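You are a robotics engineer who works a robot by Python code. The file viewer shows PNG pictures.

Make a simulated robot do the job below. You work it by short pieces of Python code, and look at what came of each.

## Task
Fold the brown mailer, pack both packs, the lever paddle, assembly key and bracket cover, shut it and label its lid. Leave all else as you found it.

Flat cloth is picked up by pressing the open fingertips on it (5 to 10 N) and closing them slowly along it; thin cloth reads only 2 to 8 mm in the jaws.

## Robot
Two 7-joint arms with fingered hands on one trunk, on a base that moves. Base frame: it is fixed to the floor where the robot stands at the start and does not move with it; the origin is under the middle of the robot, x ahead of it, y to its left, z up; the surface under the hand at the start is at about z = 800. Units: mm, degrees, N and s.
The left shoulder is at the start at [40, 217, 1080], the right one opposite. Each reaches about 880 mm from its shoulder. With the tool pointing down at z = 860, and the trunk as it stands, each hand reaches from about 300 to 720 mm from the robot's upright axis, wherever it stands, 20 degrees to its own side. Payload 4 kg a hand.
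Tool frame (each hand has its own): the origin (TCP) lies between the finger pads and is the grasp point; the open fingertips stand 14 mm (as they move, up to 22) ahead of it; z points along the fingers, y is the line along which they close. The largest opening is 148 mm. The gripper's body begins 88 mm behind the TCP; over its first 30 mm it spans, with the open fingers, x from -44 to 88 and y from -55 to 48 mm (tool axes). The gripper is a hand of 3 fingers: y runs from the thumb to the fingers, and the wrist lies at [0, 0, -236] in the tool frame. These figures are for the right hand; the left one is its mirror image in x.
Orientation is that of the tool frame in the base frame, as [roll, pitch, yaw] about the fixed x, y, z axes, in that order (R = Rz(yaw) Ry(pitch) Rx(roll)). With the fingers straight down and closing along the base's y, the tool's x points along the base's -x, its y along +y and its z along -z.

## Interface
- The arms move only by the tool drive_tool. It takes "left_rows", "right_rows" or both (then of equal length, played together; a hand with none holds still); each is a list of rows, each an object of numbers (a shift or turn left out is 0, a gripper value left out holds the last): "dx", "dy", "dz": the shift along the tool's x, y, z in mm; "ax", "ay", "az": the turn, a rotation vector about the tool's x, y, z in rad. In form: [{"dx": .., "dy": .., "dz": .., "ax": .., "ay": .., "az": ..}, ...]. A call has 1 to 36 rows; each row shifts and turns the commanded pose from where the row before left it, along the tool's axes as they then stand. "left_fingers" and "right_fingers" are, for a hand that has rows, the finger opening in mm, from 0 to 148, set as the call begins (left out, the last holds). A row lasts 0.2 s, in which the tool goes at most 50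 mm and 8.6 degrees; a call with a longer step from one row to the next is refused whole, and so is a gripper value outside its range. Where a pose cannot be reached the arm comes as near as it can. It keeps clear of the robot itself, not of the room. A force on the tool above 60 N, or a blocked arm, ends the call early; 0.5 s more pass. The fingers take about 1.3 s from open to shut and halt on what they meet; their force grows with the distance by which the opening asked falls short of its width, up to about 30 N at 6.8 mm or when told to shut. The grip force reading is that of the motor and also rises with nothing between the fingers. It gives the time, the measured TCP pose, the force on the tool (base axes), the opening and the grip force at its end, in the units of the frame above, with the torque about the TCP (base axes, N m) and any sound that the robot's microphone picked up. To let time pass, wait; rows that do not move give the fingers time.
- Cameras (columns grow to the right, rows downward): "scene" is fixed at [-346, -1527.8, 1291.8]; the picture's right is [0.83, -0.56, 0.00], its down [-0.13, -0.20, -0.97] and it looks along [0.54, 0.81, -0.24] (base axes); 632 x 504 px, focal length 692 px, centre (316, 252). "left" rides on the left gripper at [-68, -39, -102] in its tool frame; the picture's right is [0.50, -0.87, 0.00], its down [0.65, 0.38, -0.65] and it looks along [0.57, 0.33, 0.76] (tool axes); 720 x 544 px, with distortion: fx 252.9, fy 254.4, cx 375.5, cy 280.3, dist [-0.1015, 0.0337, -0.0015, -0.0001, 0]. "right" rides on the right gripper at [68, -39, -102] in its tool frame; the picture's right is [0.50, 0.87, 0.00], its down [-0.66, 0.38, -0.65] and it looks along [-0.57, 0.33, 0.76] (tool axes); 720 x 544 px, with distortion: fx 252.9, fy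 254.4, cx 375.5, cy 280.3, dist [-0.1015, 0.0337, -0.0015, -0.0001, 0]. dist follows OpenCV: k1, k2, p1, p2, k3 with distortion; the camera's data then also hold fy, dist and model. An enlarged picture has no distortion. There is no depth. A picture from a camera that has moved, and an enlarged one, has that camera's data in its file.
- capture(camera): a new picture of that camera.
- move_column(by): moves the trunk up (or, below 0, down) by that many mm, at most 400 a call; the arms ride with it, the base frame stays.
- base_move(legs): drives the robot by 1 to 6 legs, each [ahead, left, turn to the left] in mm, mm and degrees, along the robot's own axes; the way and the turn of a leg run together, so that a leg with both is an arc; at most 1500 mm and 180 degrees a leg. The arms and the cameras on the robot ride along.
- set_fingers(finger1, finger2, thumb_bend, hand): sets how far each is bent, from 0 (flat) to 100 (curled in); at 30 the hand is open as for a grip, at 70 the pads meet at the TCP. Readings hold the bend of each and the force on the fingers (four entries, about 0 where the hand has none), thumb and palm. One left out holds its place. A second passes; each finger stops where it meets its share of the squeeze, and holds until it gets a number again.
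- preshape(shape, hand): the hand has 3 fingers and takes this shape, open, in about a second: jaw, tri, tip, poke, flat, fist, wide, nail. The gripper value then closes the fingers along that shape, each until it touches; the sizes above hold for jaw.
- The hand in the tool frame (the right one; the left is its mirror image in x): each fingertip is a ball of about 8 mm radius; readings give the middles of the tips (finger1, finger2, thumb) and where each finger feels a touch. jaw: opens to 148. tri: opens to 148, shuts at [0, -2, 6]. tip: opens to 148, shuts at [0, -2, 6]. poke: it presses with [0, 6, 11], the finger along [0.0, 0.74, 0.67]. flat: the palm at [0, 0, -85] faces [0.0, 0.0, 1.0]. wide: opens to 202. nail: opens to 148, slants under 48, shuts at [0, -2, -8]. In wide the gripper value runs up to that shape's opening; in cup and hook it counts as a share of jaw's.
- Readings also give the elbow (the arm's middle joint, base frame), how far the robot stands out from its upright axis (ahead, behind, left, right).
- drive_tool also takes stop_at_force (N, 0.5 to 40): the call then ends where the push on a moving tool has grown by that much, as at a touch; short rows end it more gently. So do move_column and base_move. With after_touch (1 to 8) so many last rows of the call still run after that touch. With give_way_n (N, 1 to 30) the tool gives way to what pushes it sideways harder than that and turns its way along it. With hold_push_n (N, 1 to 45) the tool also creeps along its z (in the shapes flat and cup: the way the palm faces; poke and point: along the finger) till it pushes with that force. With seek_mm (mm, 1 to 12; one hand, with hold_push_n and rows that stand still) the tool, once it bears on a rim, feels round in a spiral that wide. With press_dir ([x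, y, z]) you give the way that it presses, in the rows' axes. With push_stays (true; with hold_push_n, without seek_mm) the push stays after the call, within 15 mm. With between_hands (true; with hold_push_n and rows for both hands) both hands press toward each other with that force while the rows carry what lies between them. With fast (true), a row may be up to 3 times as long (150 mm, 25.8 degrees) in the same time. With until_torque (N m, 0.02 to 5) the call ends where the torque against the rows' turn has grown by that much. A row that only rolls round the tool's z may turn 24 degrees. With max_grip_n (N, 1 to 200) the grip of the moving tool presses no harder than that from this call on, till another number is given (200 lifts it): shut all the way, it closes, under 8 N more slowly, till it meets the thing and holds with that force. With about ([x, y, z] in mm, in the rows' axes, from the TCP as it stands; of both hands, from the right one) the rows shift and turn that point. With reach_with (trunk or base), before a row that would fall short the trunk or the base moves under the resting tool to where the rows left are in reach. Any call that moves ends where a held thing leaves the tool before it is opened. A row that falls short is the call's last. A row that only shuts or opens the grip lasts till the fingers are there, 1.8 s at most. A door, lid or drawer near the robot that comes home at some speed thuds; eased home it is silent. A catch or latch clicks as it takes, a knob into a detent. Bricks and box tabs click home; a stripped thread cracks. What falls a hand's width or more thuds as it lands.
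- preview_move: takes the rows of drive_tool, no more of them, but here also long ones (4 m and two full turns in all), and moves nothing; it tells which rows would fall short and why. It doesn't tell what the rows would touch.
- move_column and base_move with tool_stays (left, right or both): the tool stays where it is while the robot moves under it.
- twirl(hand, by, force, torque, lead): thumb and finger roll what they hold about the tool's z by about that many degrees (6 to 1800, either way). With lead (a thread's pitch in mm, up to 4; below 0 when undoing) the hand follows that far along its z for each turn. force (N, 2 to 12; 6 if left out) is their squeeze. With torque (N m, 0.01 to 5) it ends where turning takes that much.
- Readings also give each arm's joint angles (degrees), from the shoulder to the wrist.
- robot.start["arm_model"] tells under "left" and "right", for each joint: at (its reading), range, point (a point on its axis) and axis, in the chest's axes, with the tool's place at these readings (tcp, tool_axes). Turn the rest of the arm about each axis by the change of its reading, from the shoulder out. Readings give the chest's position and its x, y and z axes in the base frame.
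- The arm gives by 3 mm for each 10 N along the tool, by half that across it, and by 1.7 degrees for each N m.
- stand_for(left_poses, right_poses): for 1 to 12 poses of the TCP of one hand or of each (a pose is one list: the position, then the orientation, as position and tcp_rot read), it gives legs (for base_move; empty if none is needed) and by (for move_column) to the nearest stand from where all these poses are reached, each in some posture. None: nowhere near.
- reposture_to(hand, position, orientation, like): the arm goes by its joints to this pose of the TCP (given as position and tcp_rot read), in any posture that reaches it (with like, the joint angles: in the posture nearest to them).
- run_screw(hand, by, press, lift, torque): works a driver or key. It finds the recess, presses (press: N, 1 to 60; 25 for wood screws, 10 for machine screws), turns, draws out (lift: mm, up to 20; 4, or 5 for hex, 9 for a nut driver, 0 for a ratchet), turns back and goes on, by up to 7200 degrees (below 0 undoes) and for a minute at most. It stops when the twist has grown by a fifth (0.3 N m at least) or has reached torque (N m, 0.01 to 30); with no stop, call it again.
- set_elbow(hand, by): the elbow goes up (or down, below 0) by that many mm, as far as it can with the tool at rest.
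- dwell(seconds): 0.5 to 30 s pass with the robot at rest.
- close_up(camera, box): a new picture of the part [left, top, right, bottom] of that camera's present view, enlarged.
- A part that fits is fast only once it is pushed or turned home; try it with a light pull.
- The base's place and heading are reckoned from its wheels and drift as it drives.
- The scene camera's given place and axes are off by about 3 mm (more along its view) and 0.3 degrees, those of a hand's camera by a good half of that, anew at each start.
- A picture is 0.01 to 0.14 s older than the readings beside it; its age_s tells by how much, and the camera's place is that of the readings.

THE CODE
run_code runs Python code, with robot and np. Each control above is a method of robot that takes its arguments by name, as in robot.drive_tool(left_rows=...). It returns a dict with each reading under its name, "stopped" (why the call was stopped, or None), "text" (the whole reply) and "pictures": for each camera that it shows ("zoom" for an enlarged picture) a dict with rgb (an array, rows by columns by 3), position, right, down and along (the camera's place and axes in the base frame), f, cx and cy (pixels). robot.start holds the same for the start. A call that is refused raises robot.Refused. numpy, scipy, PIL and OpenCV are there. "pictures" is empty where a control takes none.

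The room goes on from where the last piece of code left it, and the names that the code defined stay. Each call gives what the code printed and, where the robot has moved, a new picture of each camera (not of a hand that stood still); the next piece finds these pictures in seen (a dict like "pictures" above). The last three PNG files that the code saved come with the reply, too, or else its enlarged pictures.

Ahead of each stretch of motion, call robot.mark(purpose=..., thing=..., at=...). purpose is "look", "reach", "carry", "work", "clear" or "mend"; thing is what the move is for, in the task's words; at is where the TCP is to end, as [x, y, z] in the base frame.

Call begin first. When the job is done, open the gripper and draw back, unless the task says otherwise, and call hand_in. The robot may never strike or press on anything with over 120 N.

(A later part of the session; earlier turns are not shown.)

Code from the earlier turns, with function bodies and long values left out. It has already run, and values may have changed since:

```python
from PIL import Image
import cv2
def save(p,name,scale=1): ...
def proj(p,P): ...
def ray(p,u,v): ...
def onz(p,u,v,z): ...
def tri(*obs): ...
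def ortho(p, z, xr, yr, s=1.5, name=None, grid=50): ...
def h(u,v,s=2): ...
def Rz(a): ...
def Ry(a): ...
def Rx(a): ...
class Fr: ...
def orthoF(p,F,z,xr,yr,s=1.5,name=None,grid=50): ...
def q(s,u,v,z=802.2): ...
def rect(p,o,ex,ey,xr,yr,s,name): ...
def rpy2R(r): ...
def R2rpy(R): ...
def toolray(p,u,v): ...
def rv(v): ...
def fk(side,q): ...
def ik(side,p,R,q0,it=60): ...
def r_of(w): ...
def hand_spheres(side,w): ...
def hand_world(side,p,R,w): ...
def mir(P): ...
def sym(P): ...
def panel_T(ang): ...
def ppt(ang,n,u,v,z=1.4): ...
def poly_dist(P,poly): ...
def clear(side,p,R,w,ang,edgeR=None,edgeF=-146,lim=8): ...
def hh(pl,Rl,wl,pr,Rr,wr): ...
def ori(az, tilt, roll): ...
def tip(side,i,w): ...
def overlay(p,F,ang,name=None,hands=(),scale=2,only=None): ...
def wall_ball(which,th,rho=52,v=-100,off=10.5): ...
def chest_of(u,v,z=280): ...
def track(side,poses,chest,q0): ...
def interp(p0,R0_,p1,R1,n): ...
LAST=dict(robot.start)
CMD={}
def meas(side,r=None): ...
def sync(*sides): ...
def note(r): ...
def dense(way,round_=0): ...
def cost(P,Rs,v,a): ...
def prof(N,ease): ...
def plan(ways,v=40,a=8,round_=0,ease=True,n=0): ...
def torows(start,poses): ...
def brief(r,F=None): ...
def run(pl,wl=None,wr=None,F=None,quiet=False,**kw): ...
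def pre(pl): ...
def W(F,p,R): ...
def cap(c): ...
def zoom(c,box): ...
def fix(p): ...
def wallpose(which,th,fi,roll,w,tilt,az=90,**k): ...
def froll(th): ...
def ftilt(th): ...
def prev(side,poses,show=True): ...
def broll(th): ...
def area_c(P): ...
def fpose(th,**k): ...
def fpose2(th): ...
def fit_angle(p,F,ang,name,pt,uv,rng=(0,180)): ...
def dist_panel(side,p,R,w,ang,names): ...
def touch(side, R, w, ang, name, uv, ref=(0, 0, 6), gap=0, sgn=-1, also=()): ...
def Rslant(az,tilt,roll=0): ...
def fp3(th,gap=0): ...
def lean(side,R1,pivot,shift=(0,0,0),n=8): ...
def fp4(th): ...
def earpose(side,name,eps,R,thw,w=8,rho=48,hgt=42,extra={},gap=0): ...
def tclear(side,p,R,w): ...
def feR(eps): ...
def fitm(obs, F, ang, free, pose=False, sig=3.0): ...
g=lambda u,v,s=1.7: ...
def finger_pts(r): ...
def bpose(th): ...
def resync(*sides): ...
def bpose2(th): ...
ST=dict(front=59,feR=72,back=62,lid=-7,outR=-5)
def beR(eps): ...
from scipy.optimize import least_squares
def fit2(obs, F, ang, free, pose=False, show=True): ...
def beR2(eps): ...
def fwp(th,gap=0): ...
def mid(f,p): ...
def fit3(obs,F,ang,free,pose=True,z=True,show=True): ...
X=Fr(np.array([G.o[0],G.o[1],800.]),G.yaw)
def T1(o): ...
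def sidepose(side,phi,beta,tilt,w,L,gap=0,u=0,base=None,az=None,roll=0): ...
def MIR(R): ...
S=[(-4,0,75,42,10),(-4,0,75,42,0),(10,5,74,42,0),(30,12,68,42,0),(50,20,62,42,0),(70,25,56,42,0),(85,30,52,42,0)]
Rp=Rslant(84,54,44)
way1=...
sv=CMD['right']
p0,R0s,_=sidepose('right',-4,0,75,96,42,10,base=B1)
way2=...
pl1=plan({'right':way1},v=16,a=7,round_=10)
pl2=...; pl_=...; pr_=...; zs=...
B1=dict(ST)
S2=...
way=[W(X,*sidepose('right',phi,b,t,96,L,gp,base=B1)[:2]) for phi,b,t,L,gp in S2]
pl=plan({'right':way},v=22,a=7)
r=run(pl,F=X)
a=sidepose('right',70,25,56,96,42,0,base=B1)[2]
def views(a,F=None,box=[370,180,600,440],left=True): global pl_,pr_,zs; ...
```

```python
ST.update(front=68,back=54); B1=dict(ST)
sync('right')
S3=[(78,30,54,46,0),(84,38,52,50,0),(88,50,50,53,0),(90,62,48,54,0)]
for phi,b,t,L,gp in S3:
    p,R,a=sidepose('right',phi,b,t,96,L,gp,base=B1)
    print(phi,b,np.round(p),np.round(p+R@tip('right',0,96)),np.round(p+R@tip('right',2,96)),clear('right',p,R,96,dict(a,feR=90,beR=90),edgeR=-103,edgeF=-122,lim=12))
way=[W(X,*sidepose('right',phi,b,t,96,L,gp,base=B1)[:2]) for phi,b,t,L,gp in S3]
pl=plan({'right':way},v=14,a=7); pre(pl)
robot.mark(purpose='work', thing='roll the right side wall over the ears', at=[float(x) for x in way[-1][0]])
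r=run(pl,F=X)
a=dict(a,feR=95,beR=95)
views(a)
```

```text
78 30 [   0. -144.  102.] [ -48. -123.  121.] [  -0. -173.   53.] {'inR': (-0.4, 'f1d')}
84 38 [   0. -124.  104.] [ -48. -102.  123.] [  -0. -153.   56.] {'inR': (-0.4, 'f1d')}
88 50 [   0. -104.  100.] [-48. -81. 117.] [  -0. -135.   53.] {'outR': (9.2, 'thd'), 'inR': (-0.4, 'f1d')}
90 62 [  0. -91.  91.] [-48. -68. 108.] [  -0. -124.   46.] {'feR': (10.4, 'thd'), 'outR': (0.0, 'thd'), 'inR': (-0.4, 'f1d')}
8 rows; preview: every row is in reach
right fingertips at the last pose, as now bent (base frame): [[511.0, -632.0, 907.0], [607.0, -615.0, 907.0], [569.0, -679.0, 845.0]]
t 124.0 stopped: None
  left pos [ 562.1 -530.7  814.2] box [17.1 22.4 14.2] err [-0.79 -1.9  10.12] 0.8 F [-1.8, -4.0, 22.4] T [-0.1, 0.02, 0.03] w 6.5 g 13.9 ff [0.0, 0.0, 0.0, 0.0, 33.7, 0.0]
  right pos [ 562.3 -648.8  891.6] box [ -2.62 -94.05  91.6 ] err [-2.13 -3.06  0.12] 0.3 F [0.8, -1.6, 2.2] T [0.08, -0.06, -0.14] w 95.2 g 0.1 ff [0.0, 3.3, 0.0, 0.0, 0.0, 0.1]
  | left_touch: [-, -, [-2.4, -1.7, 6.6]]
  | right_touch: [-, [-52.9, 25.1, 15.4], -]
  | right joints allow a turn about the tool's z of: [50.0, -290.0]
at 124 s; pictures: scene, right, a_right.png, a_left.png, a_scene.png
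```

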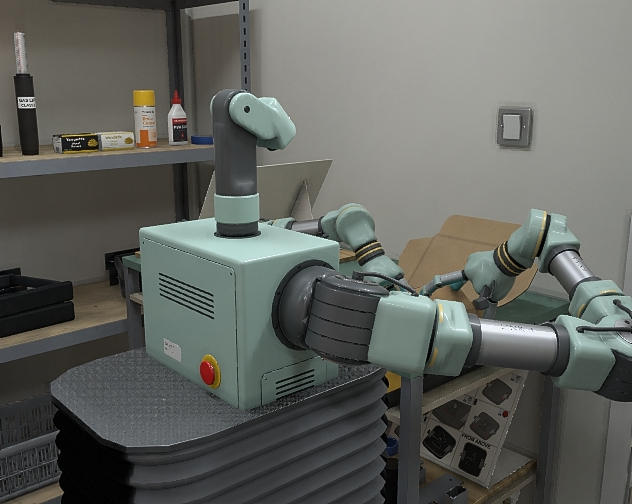

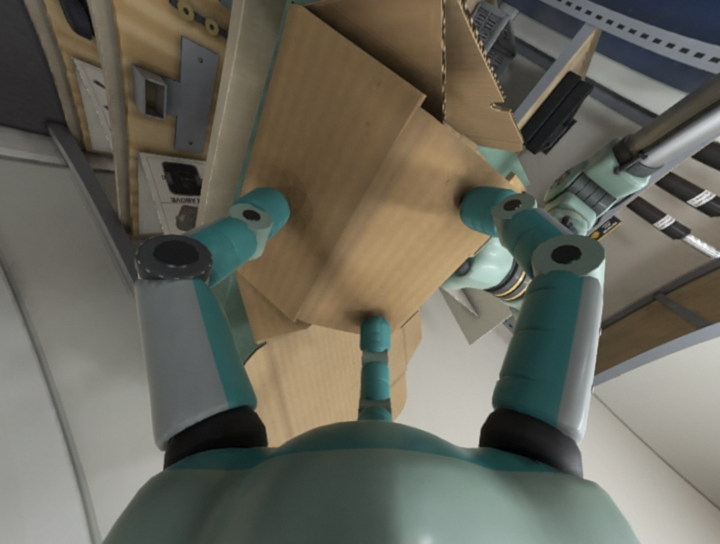

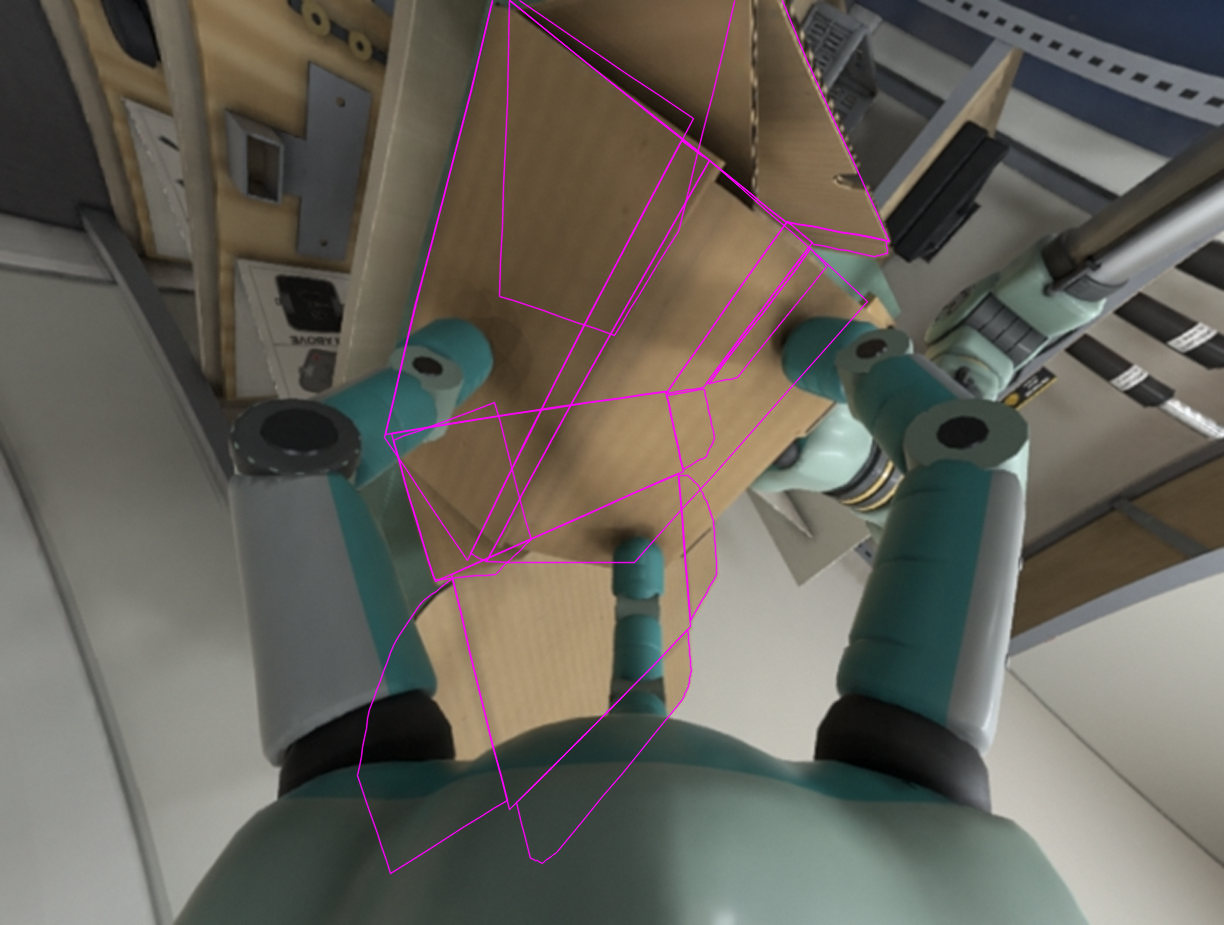

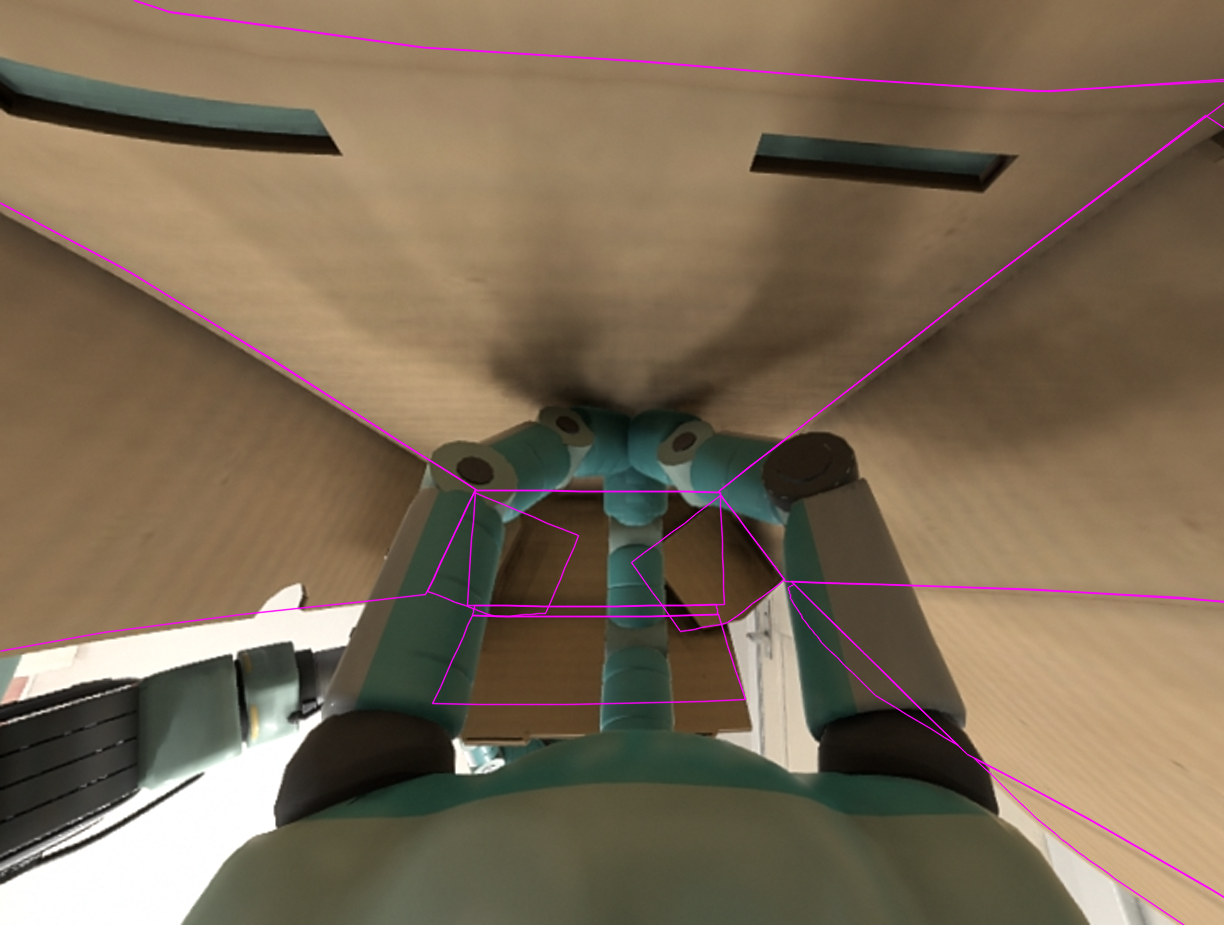

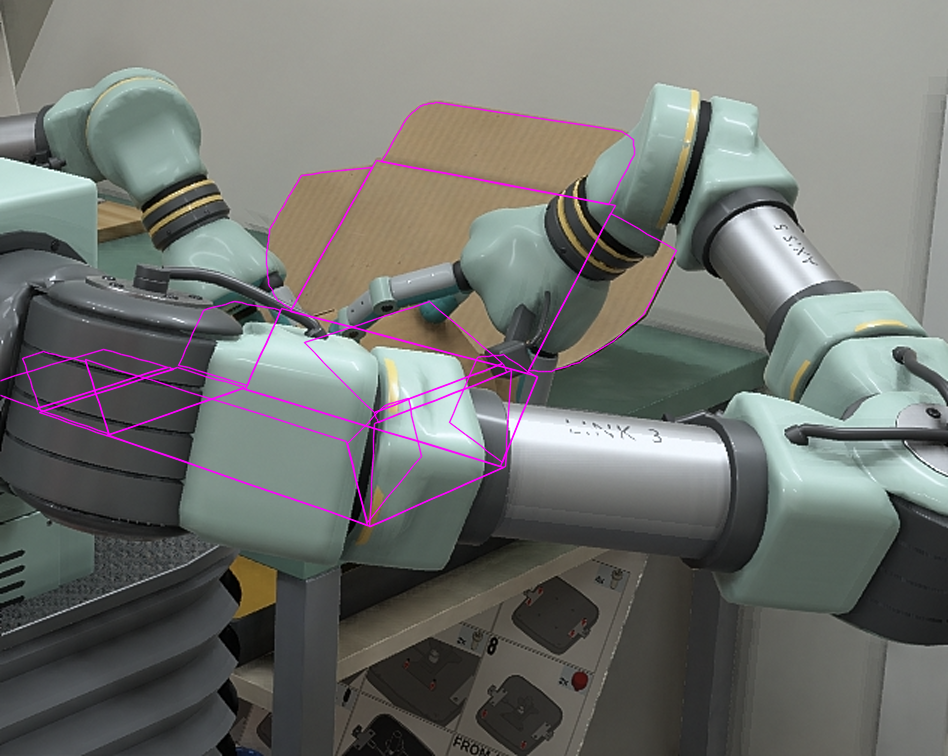

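```python
zr=zoom('right',[250,0,560,340]); save(zr,'a_right.png',1.5)
zl=zoom('left',[230,250,510,460]); 
im=np.clip((zl['rgb']/255.)**0.6*255,0,255).astype(np.uint8); Image.fromarray(cv2.resize(im,None,fx=1.7,fy=1.7,interpolation=cv2.INTER_CUBIC)).save('a_left.png')
print(zr['rgb'].shape,zl['rgb'].shape)
obs=[(pr_,'outR',(-75,-183),g(724,163)),(pr_,'outR',(76,-183),g(503,543)),(pr_,'inR',(-68,-256),g(875,297)),(pl_,'inR',(68,-256),g(751,731)),(pr_,'front',(-141,112.5),g(888,240))]
A,_=fit3(obs,X,dict(a,spR=20,inR=20),['outR','spR','inR','front'],pose=False)
overlay(zr,X,A,'a_scene.png',scale=1.5)
```

```text
(546, 720, 3) (546, 720, 3)
{'outR': 106.1, 'spR': -37.8, 'inR': 79.9, 'front': 67.9} [] res [  0.2  -8.5  -0.2  -2.6   0.4   6.3   1.1 -12.2   0.5   0.2]
at 124 s; pictures: a_right.png, a_left.png, a_scene.png
```

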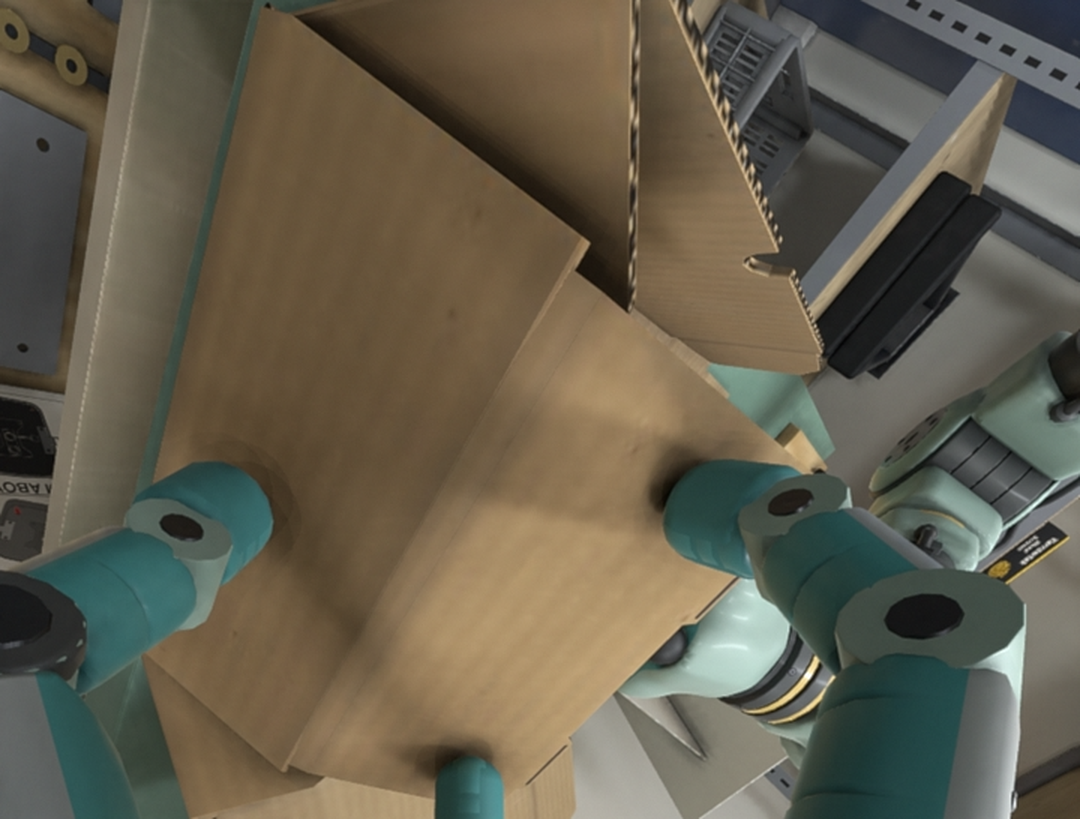

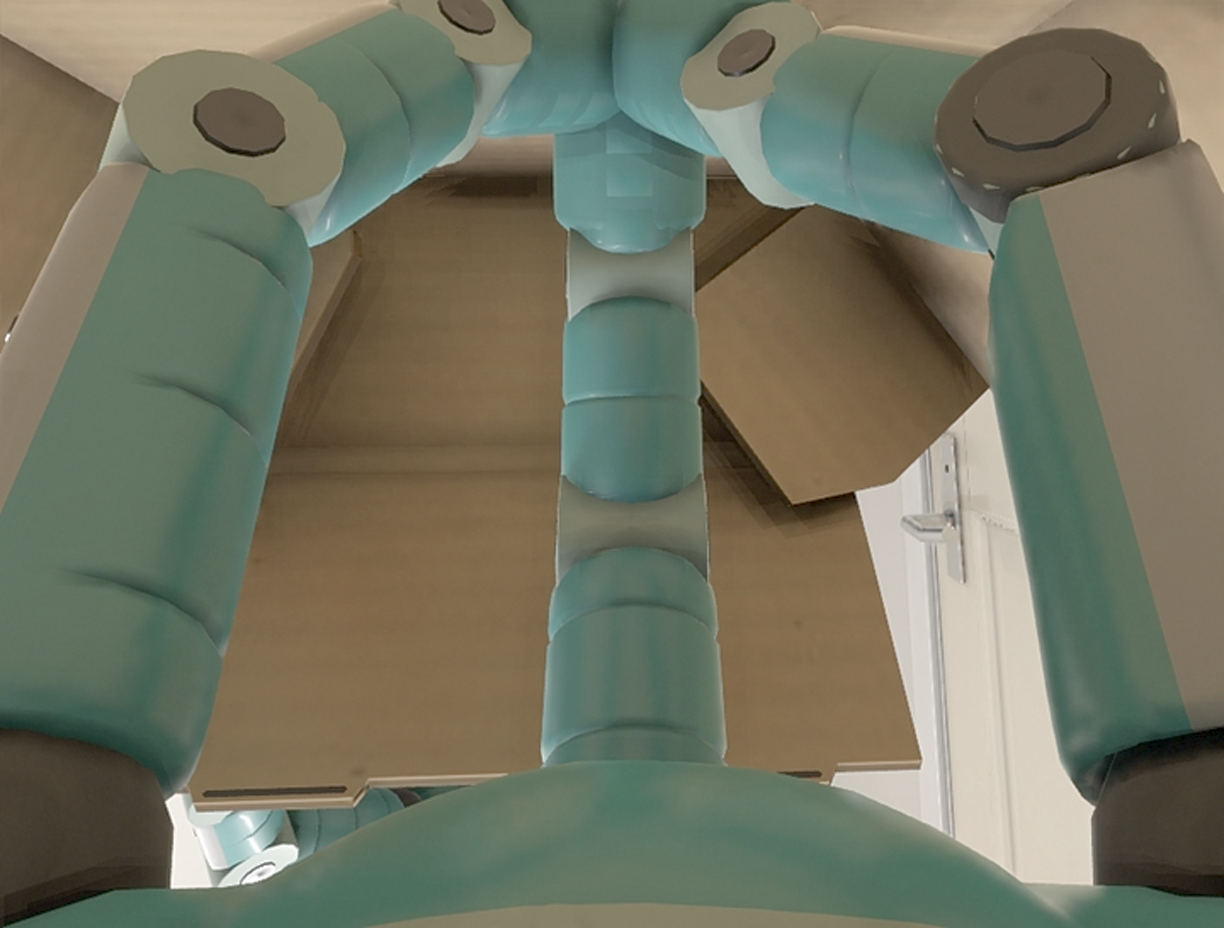

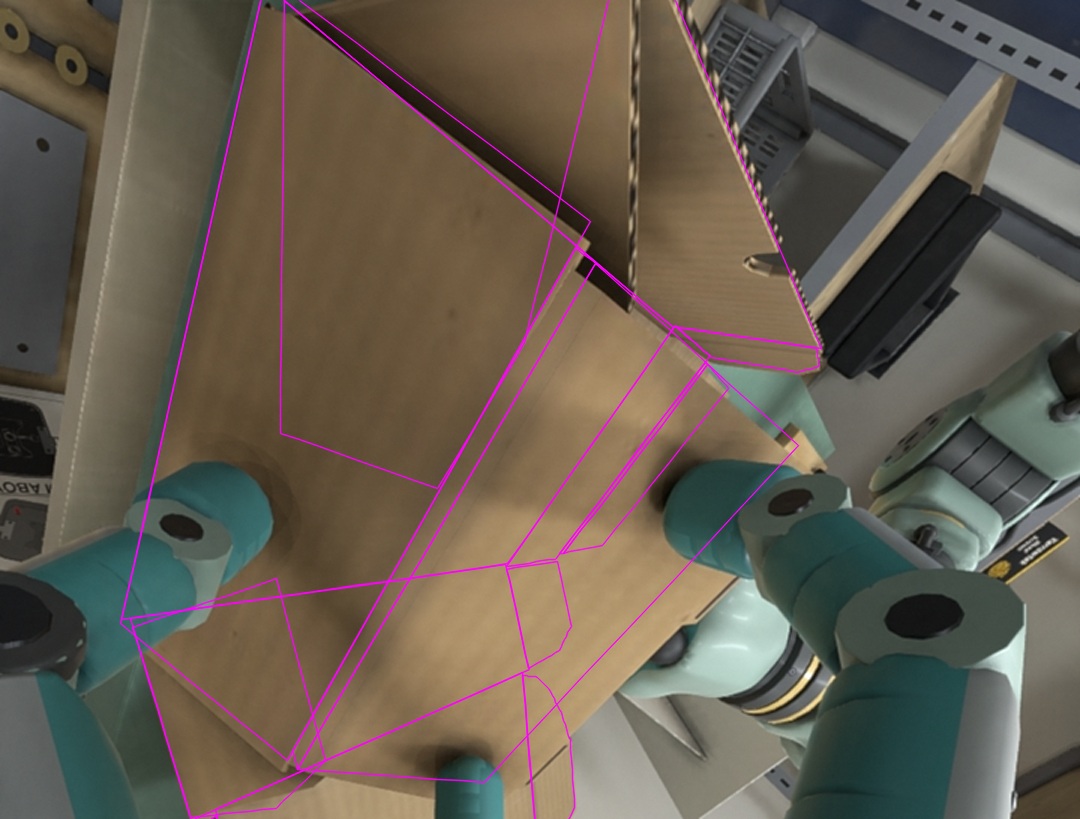

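```python
def z15(u,v): return (u/1.5,v/1.5)
def z17(u,v): return (u/1.7,v/1.7)
obs=[(zr,'outR',(-75,-183,0),z15(588,240)),(zr,'outR',(76,-183,0),z15(288,768)),(zl,'inR',(68,-256,2.8),z17(920,766)),(zl,'inR',(-24,-256,2.8),z17(369,783)),
(zr,'inR',(-24,-256,0),z15(682,622)),(zr,'inR',(24,-256,0),z15(570,738)) ,
(zr,'front',(-141,112.5),z15(822,352)),(zl,'beR',(125,-182,2.8),z17(793,503)),(zl,'back',(142,-112.5,2.8),z17(990,385)),(zl,'feR',(-76,-182),z17(359,258))]
obs=[o for i,o in enumerate(obs) if i!=5]
A,G=fit3(obs,X,dict(a,outR=104,spR=20,inR=20,feR=125,beR=110),['outR','spR','inR','front','feR','back','beR'],pose=True)
overlay(zr,G,A,'a_right.png',scale=1.5)
zl2=dict(zl,rgb=im); overlay(zl2,G,A,'a_left.png',scale=1.7)
p,R=meas('right'); Tp=panel_T(A)['inR']
for i in range(3):
    c=G.l(p+R@tip('right',i,95.2)); print(i,np.round(c,1),np.round(Tp[0].T@(c-Tp[1]),1))
print(LAST['right_fingertips'])
```

```text
{'outR': 103.9, 'spR': -27.7, 'inR': 62.9, 'front': 58.0, 'feR': 134.8, 'back': 54.6, 'beR': 117.6} [ 2.9  5.1 -1.6  0.2] res [  9.4  -3.9  -1.   -2.6   3.3  -2.6   3.3   0.4   1.5   1.8  -0.3 -10.8   0.3   1.    0.6   5.5   0.8  -1.5]
0 [-51.7 -77.8 108.1] [ -51.7 -228.9   -9.9]
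1 [ 44.5 -74.7 108.1] [  44.5 -231.3   -7.9]
2 [  -1.8 -131.9   46. ] [  -1.8 -147.4    1.6]
[[47.7, 26.4, 4.8], [-48.7, 28.2, 6.2], [0.0, -55.2, 6.2]]
at 124 s; pictures: a_right.png, a_left.png
```

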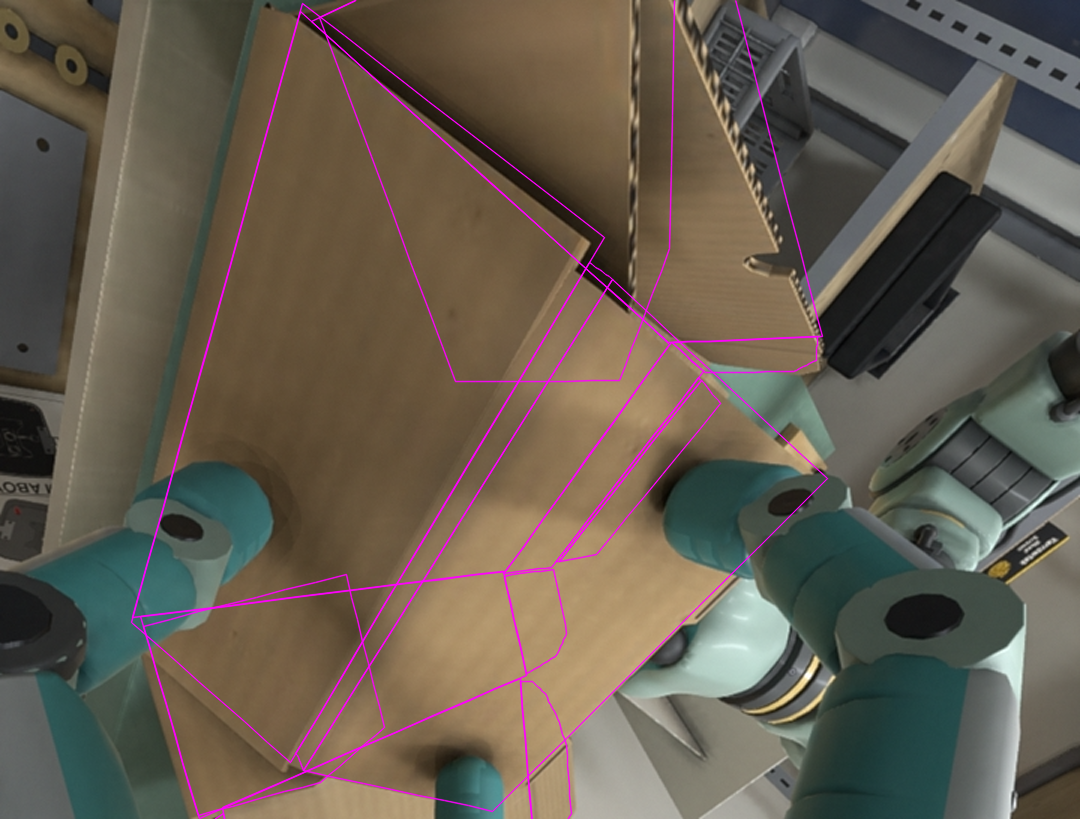

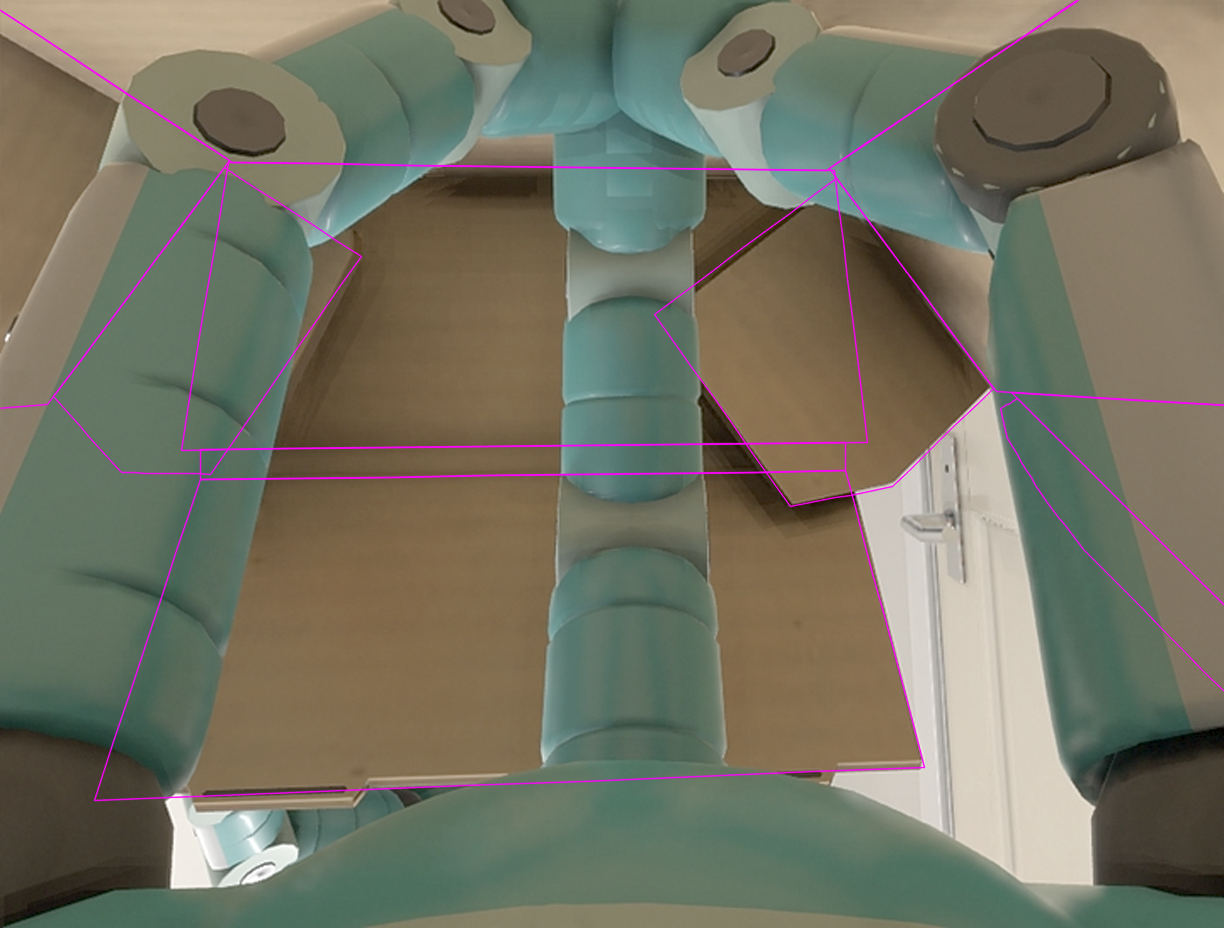

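```python
def fit4(obs,F,ang,free,sfx='R',show=True):
    # 'beta' sets both spine creases
    def mk(x):
        A=dict(ang)
        for n,v in zip(free,x):
            if n=='beta': A['sp'+sfx]=A['in'+sfx]=v/2
            else: A[n]=v
        return A
    def res(x):
        A=mk(x); return np.concatenate([np.ravel(proj(p,F.w(ppt(A,n,*uv))))-np.array(px) for p,n,uv,px in obs])
    x0=[ang.get('sp'+sfx,0)+ang.get('in'+sfx,0) if n=='beta' else ang.get(n,0) for n in free]
    s=least_squares(res,x0,loss='soft_l1',f_scale=2)
    if show: print(dict(zip(free,np.round(s.x,1))),'res',np.round(s.fun,1))
    return mk(s.x)
Xc=Fr(X.o+[0,0,2],X.yaw)
A=fit4(obs,Xc,dict(a,outR=104,spR=20,inR=20,feR=125,beR=110),['outR','beta','front','feR','back','beR'])
overlay(zr,Xc,A,'a_right.png',scale=1.5); overlay(zl2,Xc,A,'a_left.png',scale=1.7)
Tp=panel_T(A)['inR']
for i in range(3):
    c=Xc.l(p+R@np.array(LAST['right_fingertips'][i])); print(i,np.round(c,1),np.round(Tp[0].T@(c-Tp[1]),1))
for n,uv in [('feR',(-136,-156)),('feR',(-123,-182)),('feR',(-76,-182)),('beR',(138,-157)),('beR',(125,-182)),('beR',(77,-182))]:
    c=ppt(A,n,*uv); print(n,uv,np.round(c),np.round(Tp[0].T@(c-Tp[1]),1))
```

```text
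{'outR': np.float64(104.5), 'beta': np.float64(35.9), 'front': np.float64(65.3), 'feR': np.float64(138.3), 'back': np.float64(54.5), 'beR': np.float64(119.6)} res [  4.  -11.8  -3.1   1.7   1.9   0.6  -3.1   0.3   4.4  -2.    4.   -6.2   0.6   3.8  -0.3   9.6   1.1 -15.2]
0 [-50.4 -73.1 106. ] [ -50.4 -227.2  -10.7]
1 [ 46.  -70.4 106.4] [  46.  -229.6   -9.2]
2 [  -2.5 -126.3   44.4] [  -2.5 -146.9    3. ]
feR (-136, -156) [-74. -80.  70.] [ -73.6 -198.8   12.8]
feR (-123, -182) [-52. -61.  65.] [ -52.4 -210.8   28.7]
feR (-76, -182) [-33. -61.  23.] [ -32.8 -183.6   61.6]
beR (138, -157) [ 80. -91.  76.] [  79.7 -194.6    1.4]
beR (125, -182) [ 54. -78.  78.] [  54.5 -205.5    7.7]
beR (77, -182) [ 27. -78.  39.] [  26.6 -180.6   37.8]
at 124 s; pictures: a_right.png, a_left.png
```

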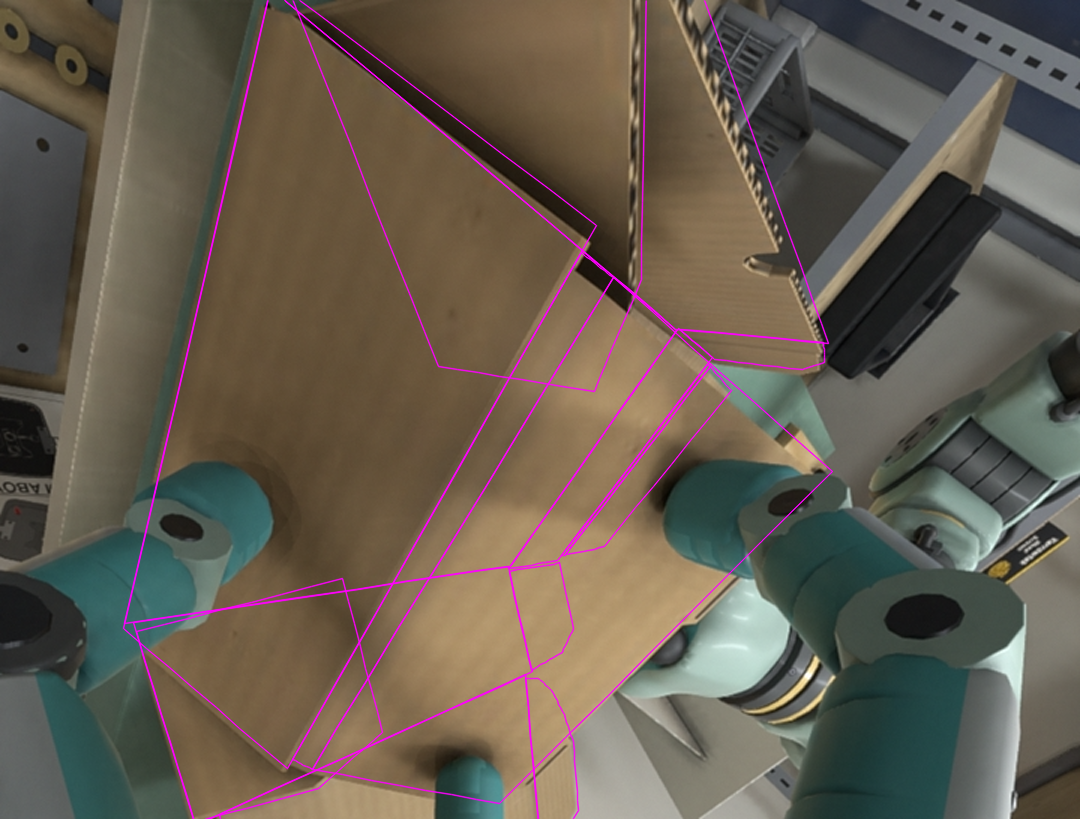

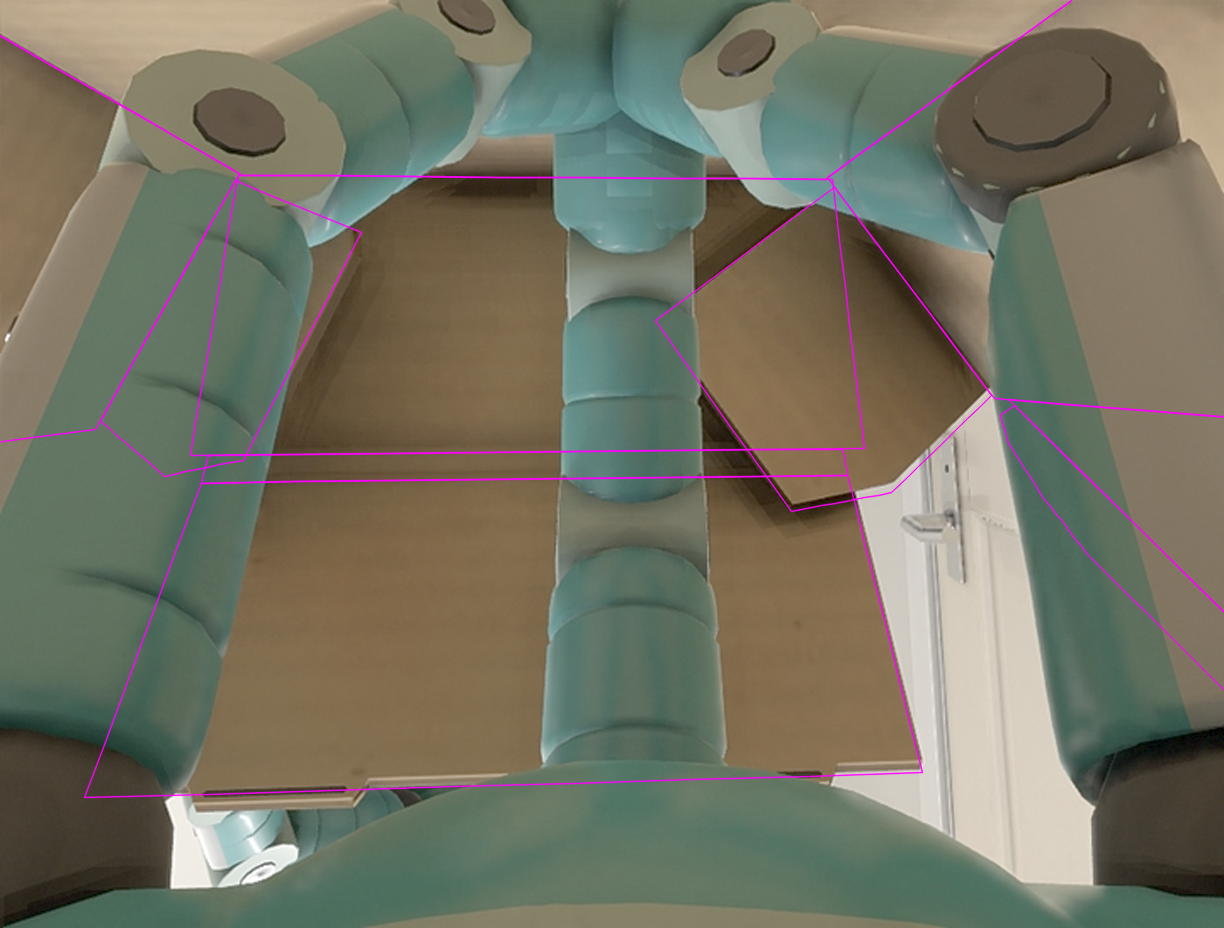

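```python
ST.update(front=66,back=54.5,feR=138,beR=120,outR=104.5,spR=18,inR=18)
resync('right')
p,R=CMD['right']
way=[(p+X.R@np.array([1,-3,-6.]),R),(p+X.R@np.array([2,-5,-12.]),R)]
pl=plan({'right':way},v=4,a=7); pre(pl)
robot.mark(purpose='work', thing='roll the right side wall over the ears', at=[float(x) for x in way[-1][0]])
r=run(pl,F=X)
def zviews(A,F=None,br=[250,0,560,340],bl=[230,250,510,460]):
    global zr,zl
    F=F or Xc
    zr=zoom('right',br); overlay(zr,F,A,'a_right.png',scale=1.5)
    zl=zoom('left',bl); zl['rgb']=np.clip((zl['rgb']/255.)**0.6*255,0,255).astype(np.uint8); overlay(zl,F,A,'a_left.png',scale=1.7)
A=dict(ST,outR=97,spR=30,inR=30,feR=115,beR=115)
zviews(A)
```

```text
5 rows; preview: every row is in reach
right fingertips at the last pose, as now bent (base frame): [[515.0, -638.0, 895.0], [610.0, -620.0, 895.0], [571.0, -684.0, 833.0]]
t 125.6 stopped: None
  left pos [ 562.1 -530.7  814.2] box [17.1 22.4 14.2] err [-0.79 -1.9  10.12] 0.9 F [-1.9, -3.3, 22.1] T [-0.1, 0.02, -0.03] w 6.5 g 13.9 ff [0.0, 0.0, 0.1, 0.0, 33.8, 0.0]
  right pos [ 565.5 -650.4  880.5] box [  0.27 -96.16  80.5 ] err [0.58 2.4  1.57] 0.5 F [-0.5, -2.0, 4.1] T [0.16, -0.08, 0.05] w 96.5 g 0.1 ff [1.3, 3.2, 0.0, 0.0, 0.0, 0.0]
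  | left_touch: [-, -, [-2.7, -1.7, 7.6]]
  | right_touch: [[53.1, 25.4, 14.8], [-52.6, 24.7, 15.2], -]
  | right joints allow a turn about the tool's z of: [50.0, -290.0]
at 126 s; pictures: scene, right, a_right.png, a_left.png
```

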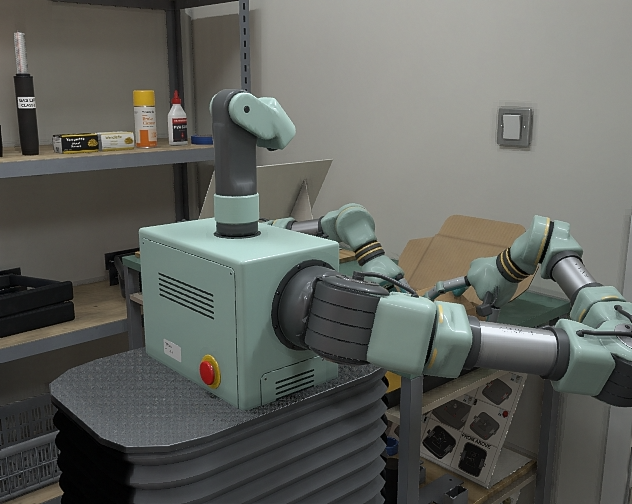

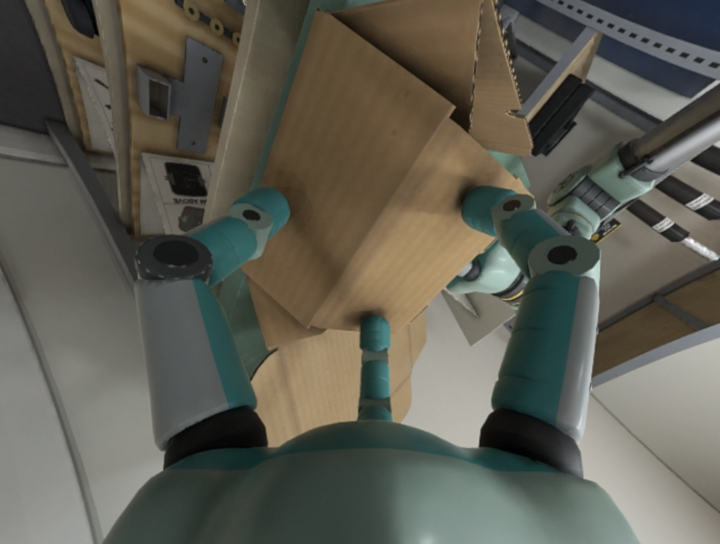

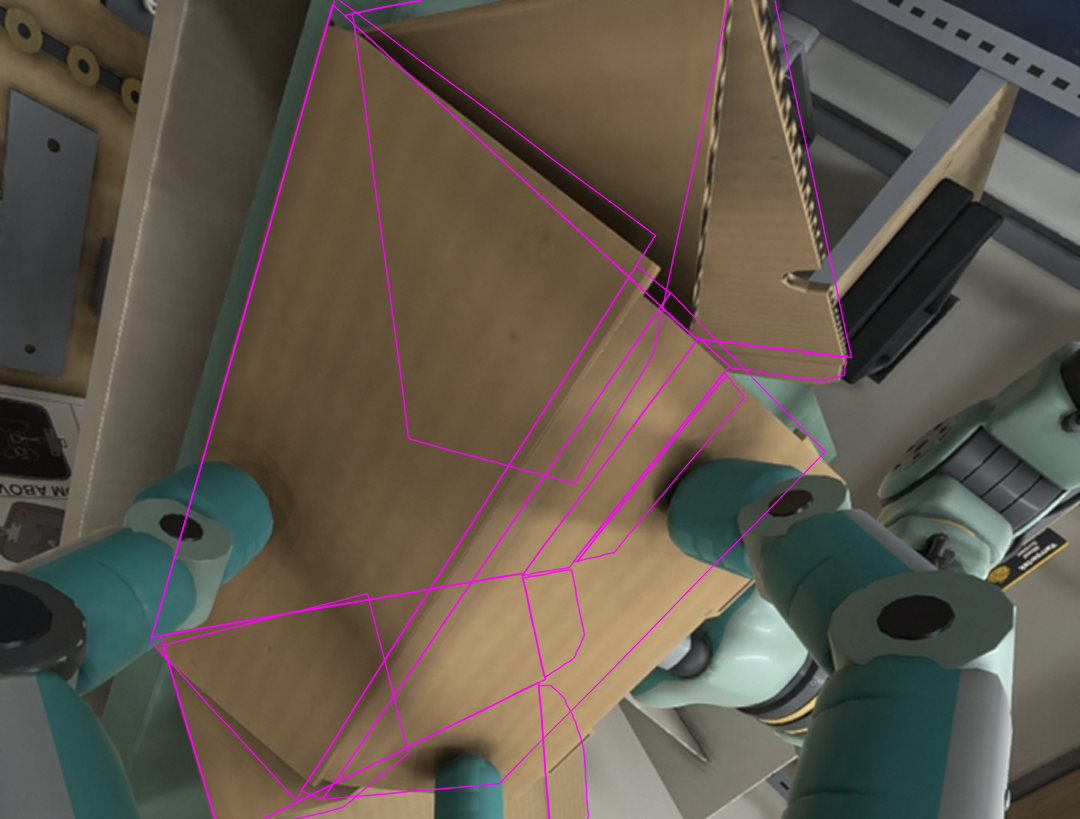

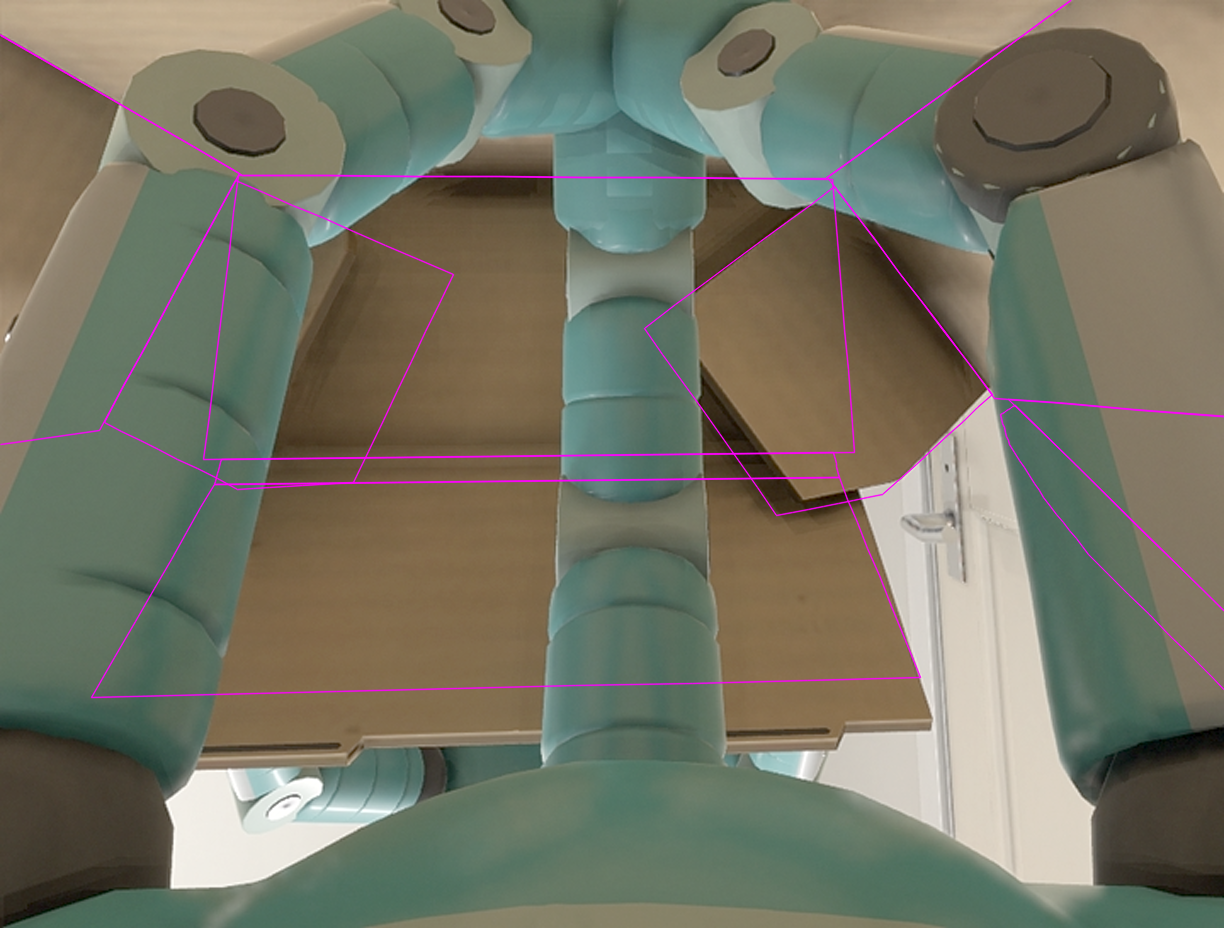

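```python
def frame_from_tips(side,P0,P1,P2,w):
    A_=np.array([tip(side,i,w) for i in range(3)]); B_=np.array([P0,P1,P2],float)
    ca,cb=A_.mean(0),B_.mean(0); U,S_,Vt=np.linalg.svd((B_-cb).T@(A_-ca)); D=np.diag([1,1,np.sign(np.linalg.det(U@Vt))]); R=U@D@Vt
    return cb-R@ca,R
def onpanel(a,n,u,v,off):  # off>0: inner side, <0: outer side (distance of ball centre from mid-plane)
    return ppt(a,n,u,v,1.4+off)
def third(P0,P1,side_len,vT):
    m=(P0+P1)/2; e=(P1-P0)/np.linalg.norm(P1-P0); H=side_len*np.sqrt(3)/2
    a=np.array([0,1.,0])-e*e[1]; na=np.linalg.norm(a); a/=na; b=np.cross(e,a)
    if b[2]>0: b=-b
    c=np.clip((vT-m[1])/H/na,-1,1); return m+H*(c*a+np.sqrt(1-c*c)*b)
def corner(phi,beta,L,th,v1,h1,w,vT,g1=0,base=None):
    a=dict(base or ST); a.update(outR=phi,spR=beta/2,inR=beta/2,front=th)
    s=np.linalg.norm(tip('right',0,w)-tip('right',1,w))
    P0=onpanel(a,'front',-74-h1,v1,-9.6-g1); P1=onpanel(a,'inR',0,-189.5-L,-10.2)
    P1[0]=P0[0]+np.sqrt(s*s-(P1[1]-P0[1])**2-(P1[2]-P0[2])**2)
    P2=third(P0,P1,s,vT); p,R=frame_from_tips('right',P0,P1,P2,w)
    return p,R,a,(P0,P1,P2)
B2=dict(ST,feR=90,beR=90)
K=[(84,24,42,63,-96,52,104,-136,7),(85,25,42,65,-96,52,104,-136,0),(86,26,42,77,-95,52,104,-136,0),(88,28,42,89,-94,52,104,-136,0),(91,45,41,89.5,-90,52,104,-136,0),(91,60,40,89.5,-86,52,104,-140,0),(91,72,40,89.5,-84,52,104,-144,0)]
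for k in K:
    p,R,a,P=corner(*k,base=B2)
    print(k[:4],np.round(p),np.round(R[:,2],2),[np.round(x).tolist() for x in P],clear('right',p,R,104,a,edgeR=-103,edgeF=-122,lim=7))
p,R=meas('right'); print([np.round(X.l(p+R@np.array(t))).tolist() for t in LAST['right_fingertips']])
```

```text
(84, 24, 42, 63) [ -62. -122.   60.] [ 0.38  0.92 -0.05] [[-112.0, -96.0, 40.0], [-48.0, -118.0, 119.0], [-19.0, -136.0, 21.0]] {'inR': (0.8, 'f2d')}
(85, 25, 42, 65) [ -53. -121.   61.] [ 0.37  0.92 -0.11] [[-105.0, -96.0, 44.0], [-34.0, -115.0, 119.0], [-12.0, -136.0, 19.0]] {'front': (0.2, 'f1d'), 'feR': (4.4, 'f1d'), 'inR': (0.8, 'f2d')}
(86, 26, 42, 77) [ -42. -120.   63.] [ 0.36  0.92 -0.17] [[-95.0, -95.0, 50.0], [-19.0, -112.0, 118.0], [-5.0, -136.0, 18.0]] {'front': (0.2, 'f1d'), 'feR': (5.0, 'f1d'), 'inR': (0.8, 'f2d')}
(88, 28, 42, 89) [ -30. -118.   65.] [ 0.34  0.91 -0.24] [[-85.0, -94.0, 53.0], [-4.0, -107.0, 118.0], [4.0, -136.0, 19.0]] {'front': (0.2, 'f1d'), 'feR': (5.6, 'f1d'), 'inR': (0.8, 'f2d')}
(91, 45, 41, 89.5) [ -28. -110.   64.] [ 0.28  0.86 -0.44] [[-84.0, -90.0, 53.0], [2.0, -89.0, 111.0], [2.0, -136.0, 19.0]] {'front': (0.2, 'f1d'), 'feR': (6.2, 'f1m'), 'outR': (6.1, 'f1m'), 'inR': (0.8, 'f2d')}
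(91, 60, 40, 89.5) [ -28. -107.   62.] [ 0.27  0.77 -0.57] [[-84.0, -86.0, 53.0], [7.0, -80.0, 103.0], [-2.0, -140.0, 19.0]] {'front': (0.2, 'f1d'), 'inR': (0.8, 'f2d')}
(91, 72, 40, 89.5) [ -28. -105.   61.] [ 0.24  0.69 -0.68] [[-84.0, -84.0, 53.0], [10.0, -75.0, 96.0], [-6.0, -144.0, 20.0]] {'front': (0.2, 'f1d'), 'inR': (0.8, 'f2d')}
[[-49.0, -73.0, 97.0], [48.0, -73.0, 98.0], [1.0, -128.0, 35.0]]
at 126 s; pictures: none, as the robot has not moved
```

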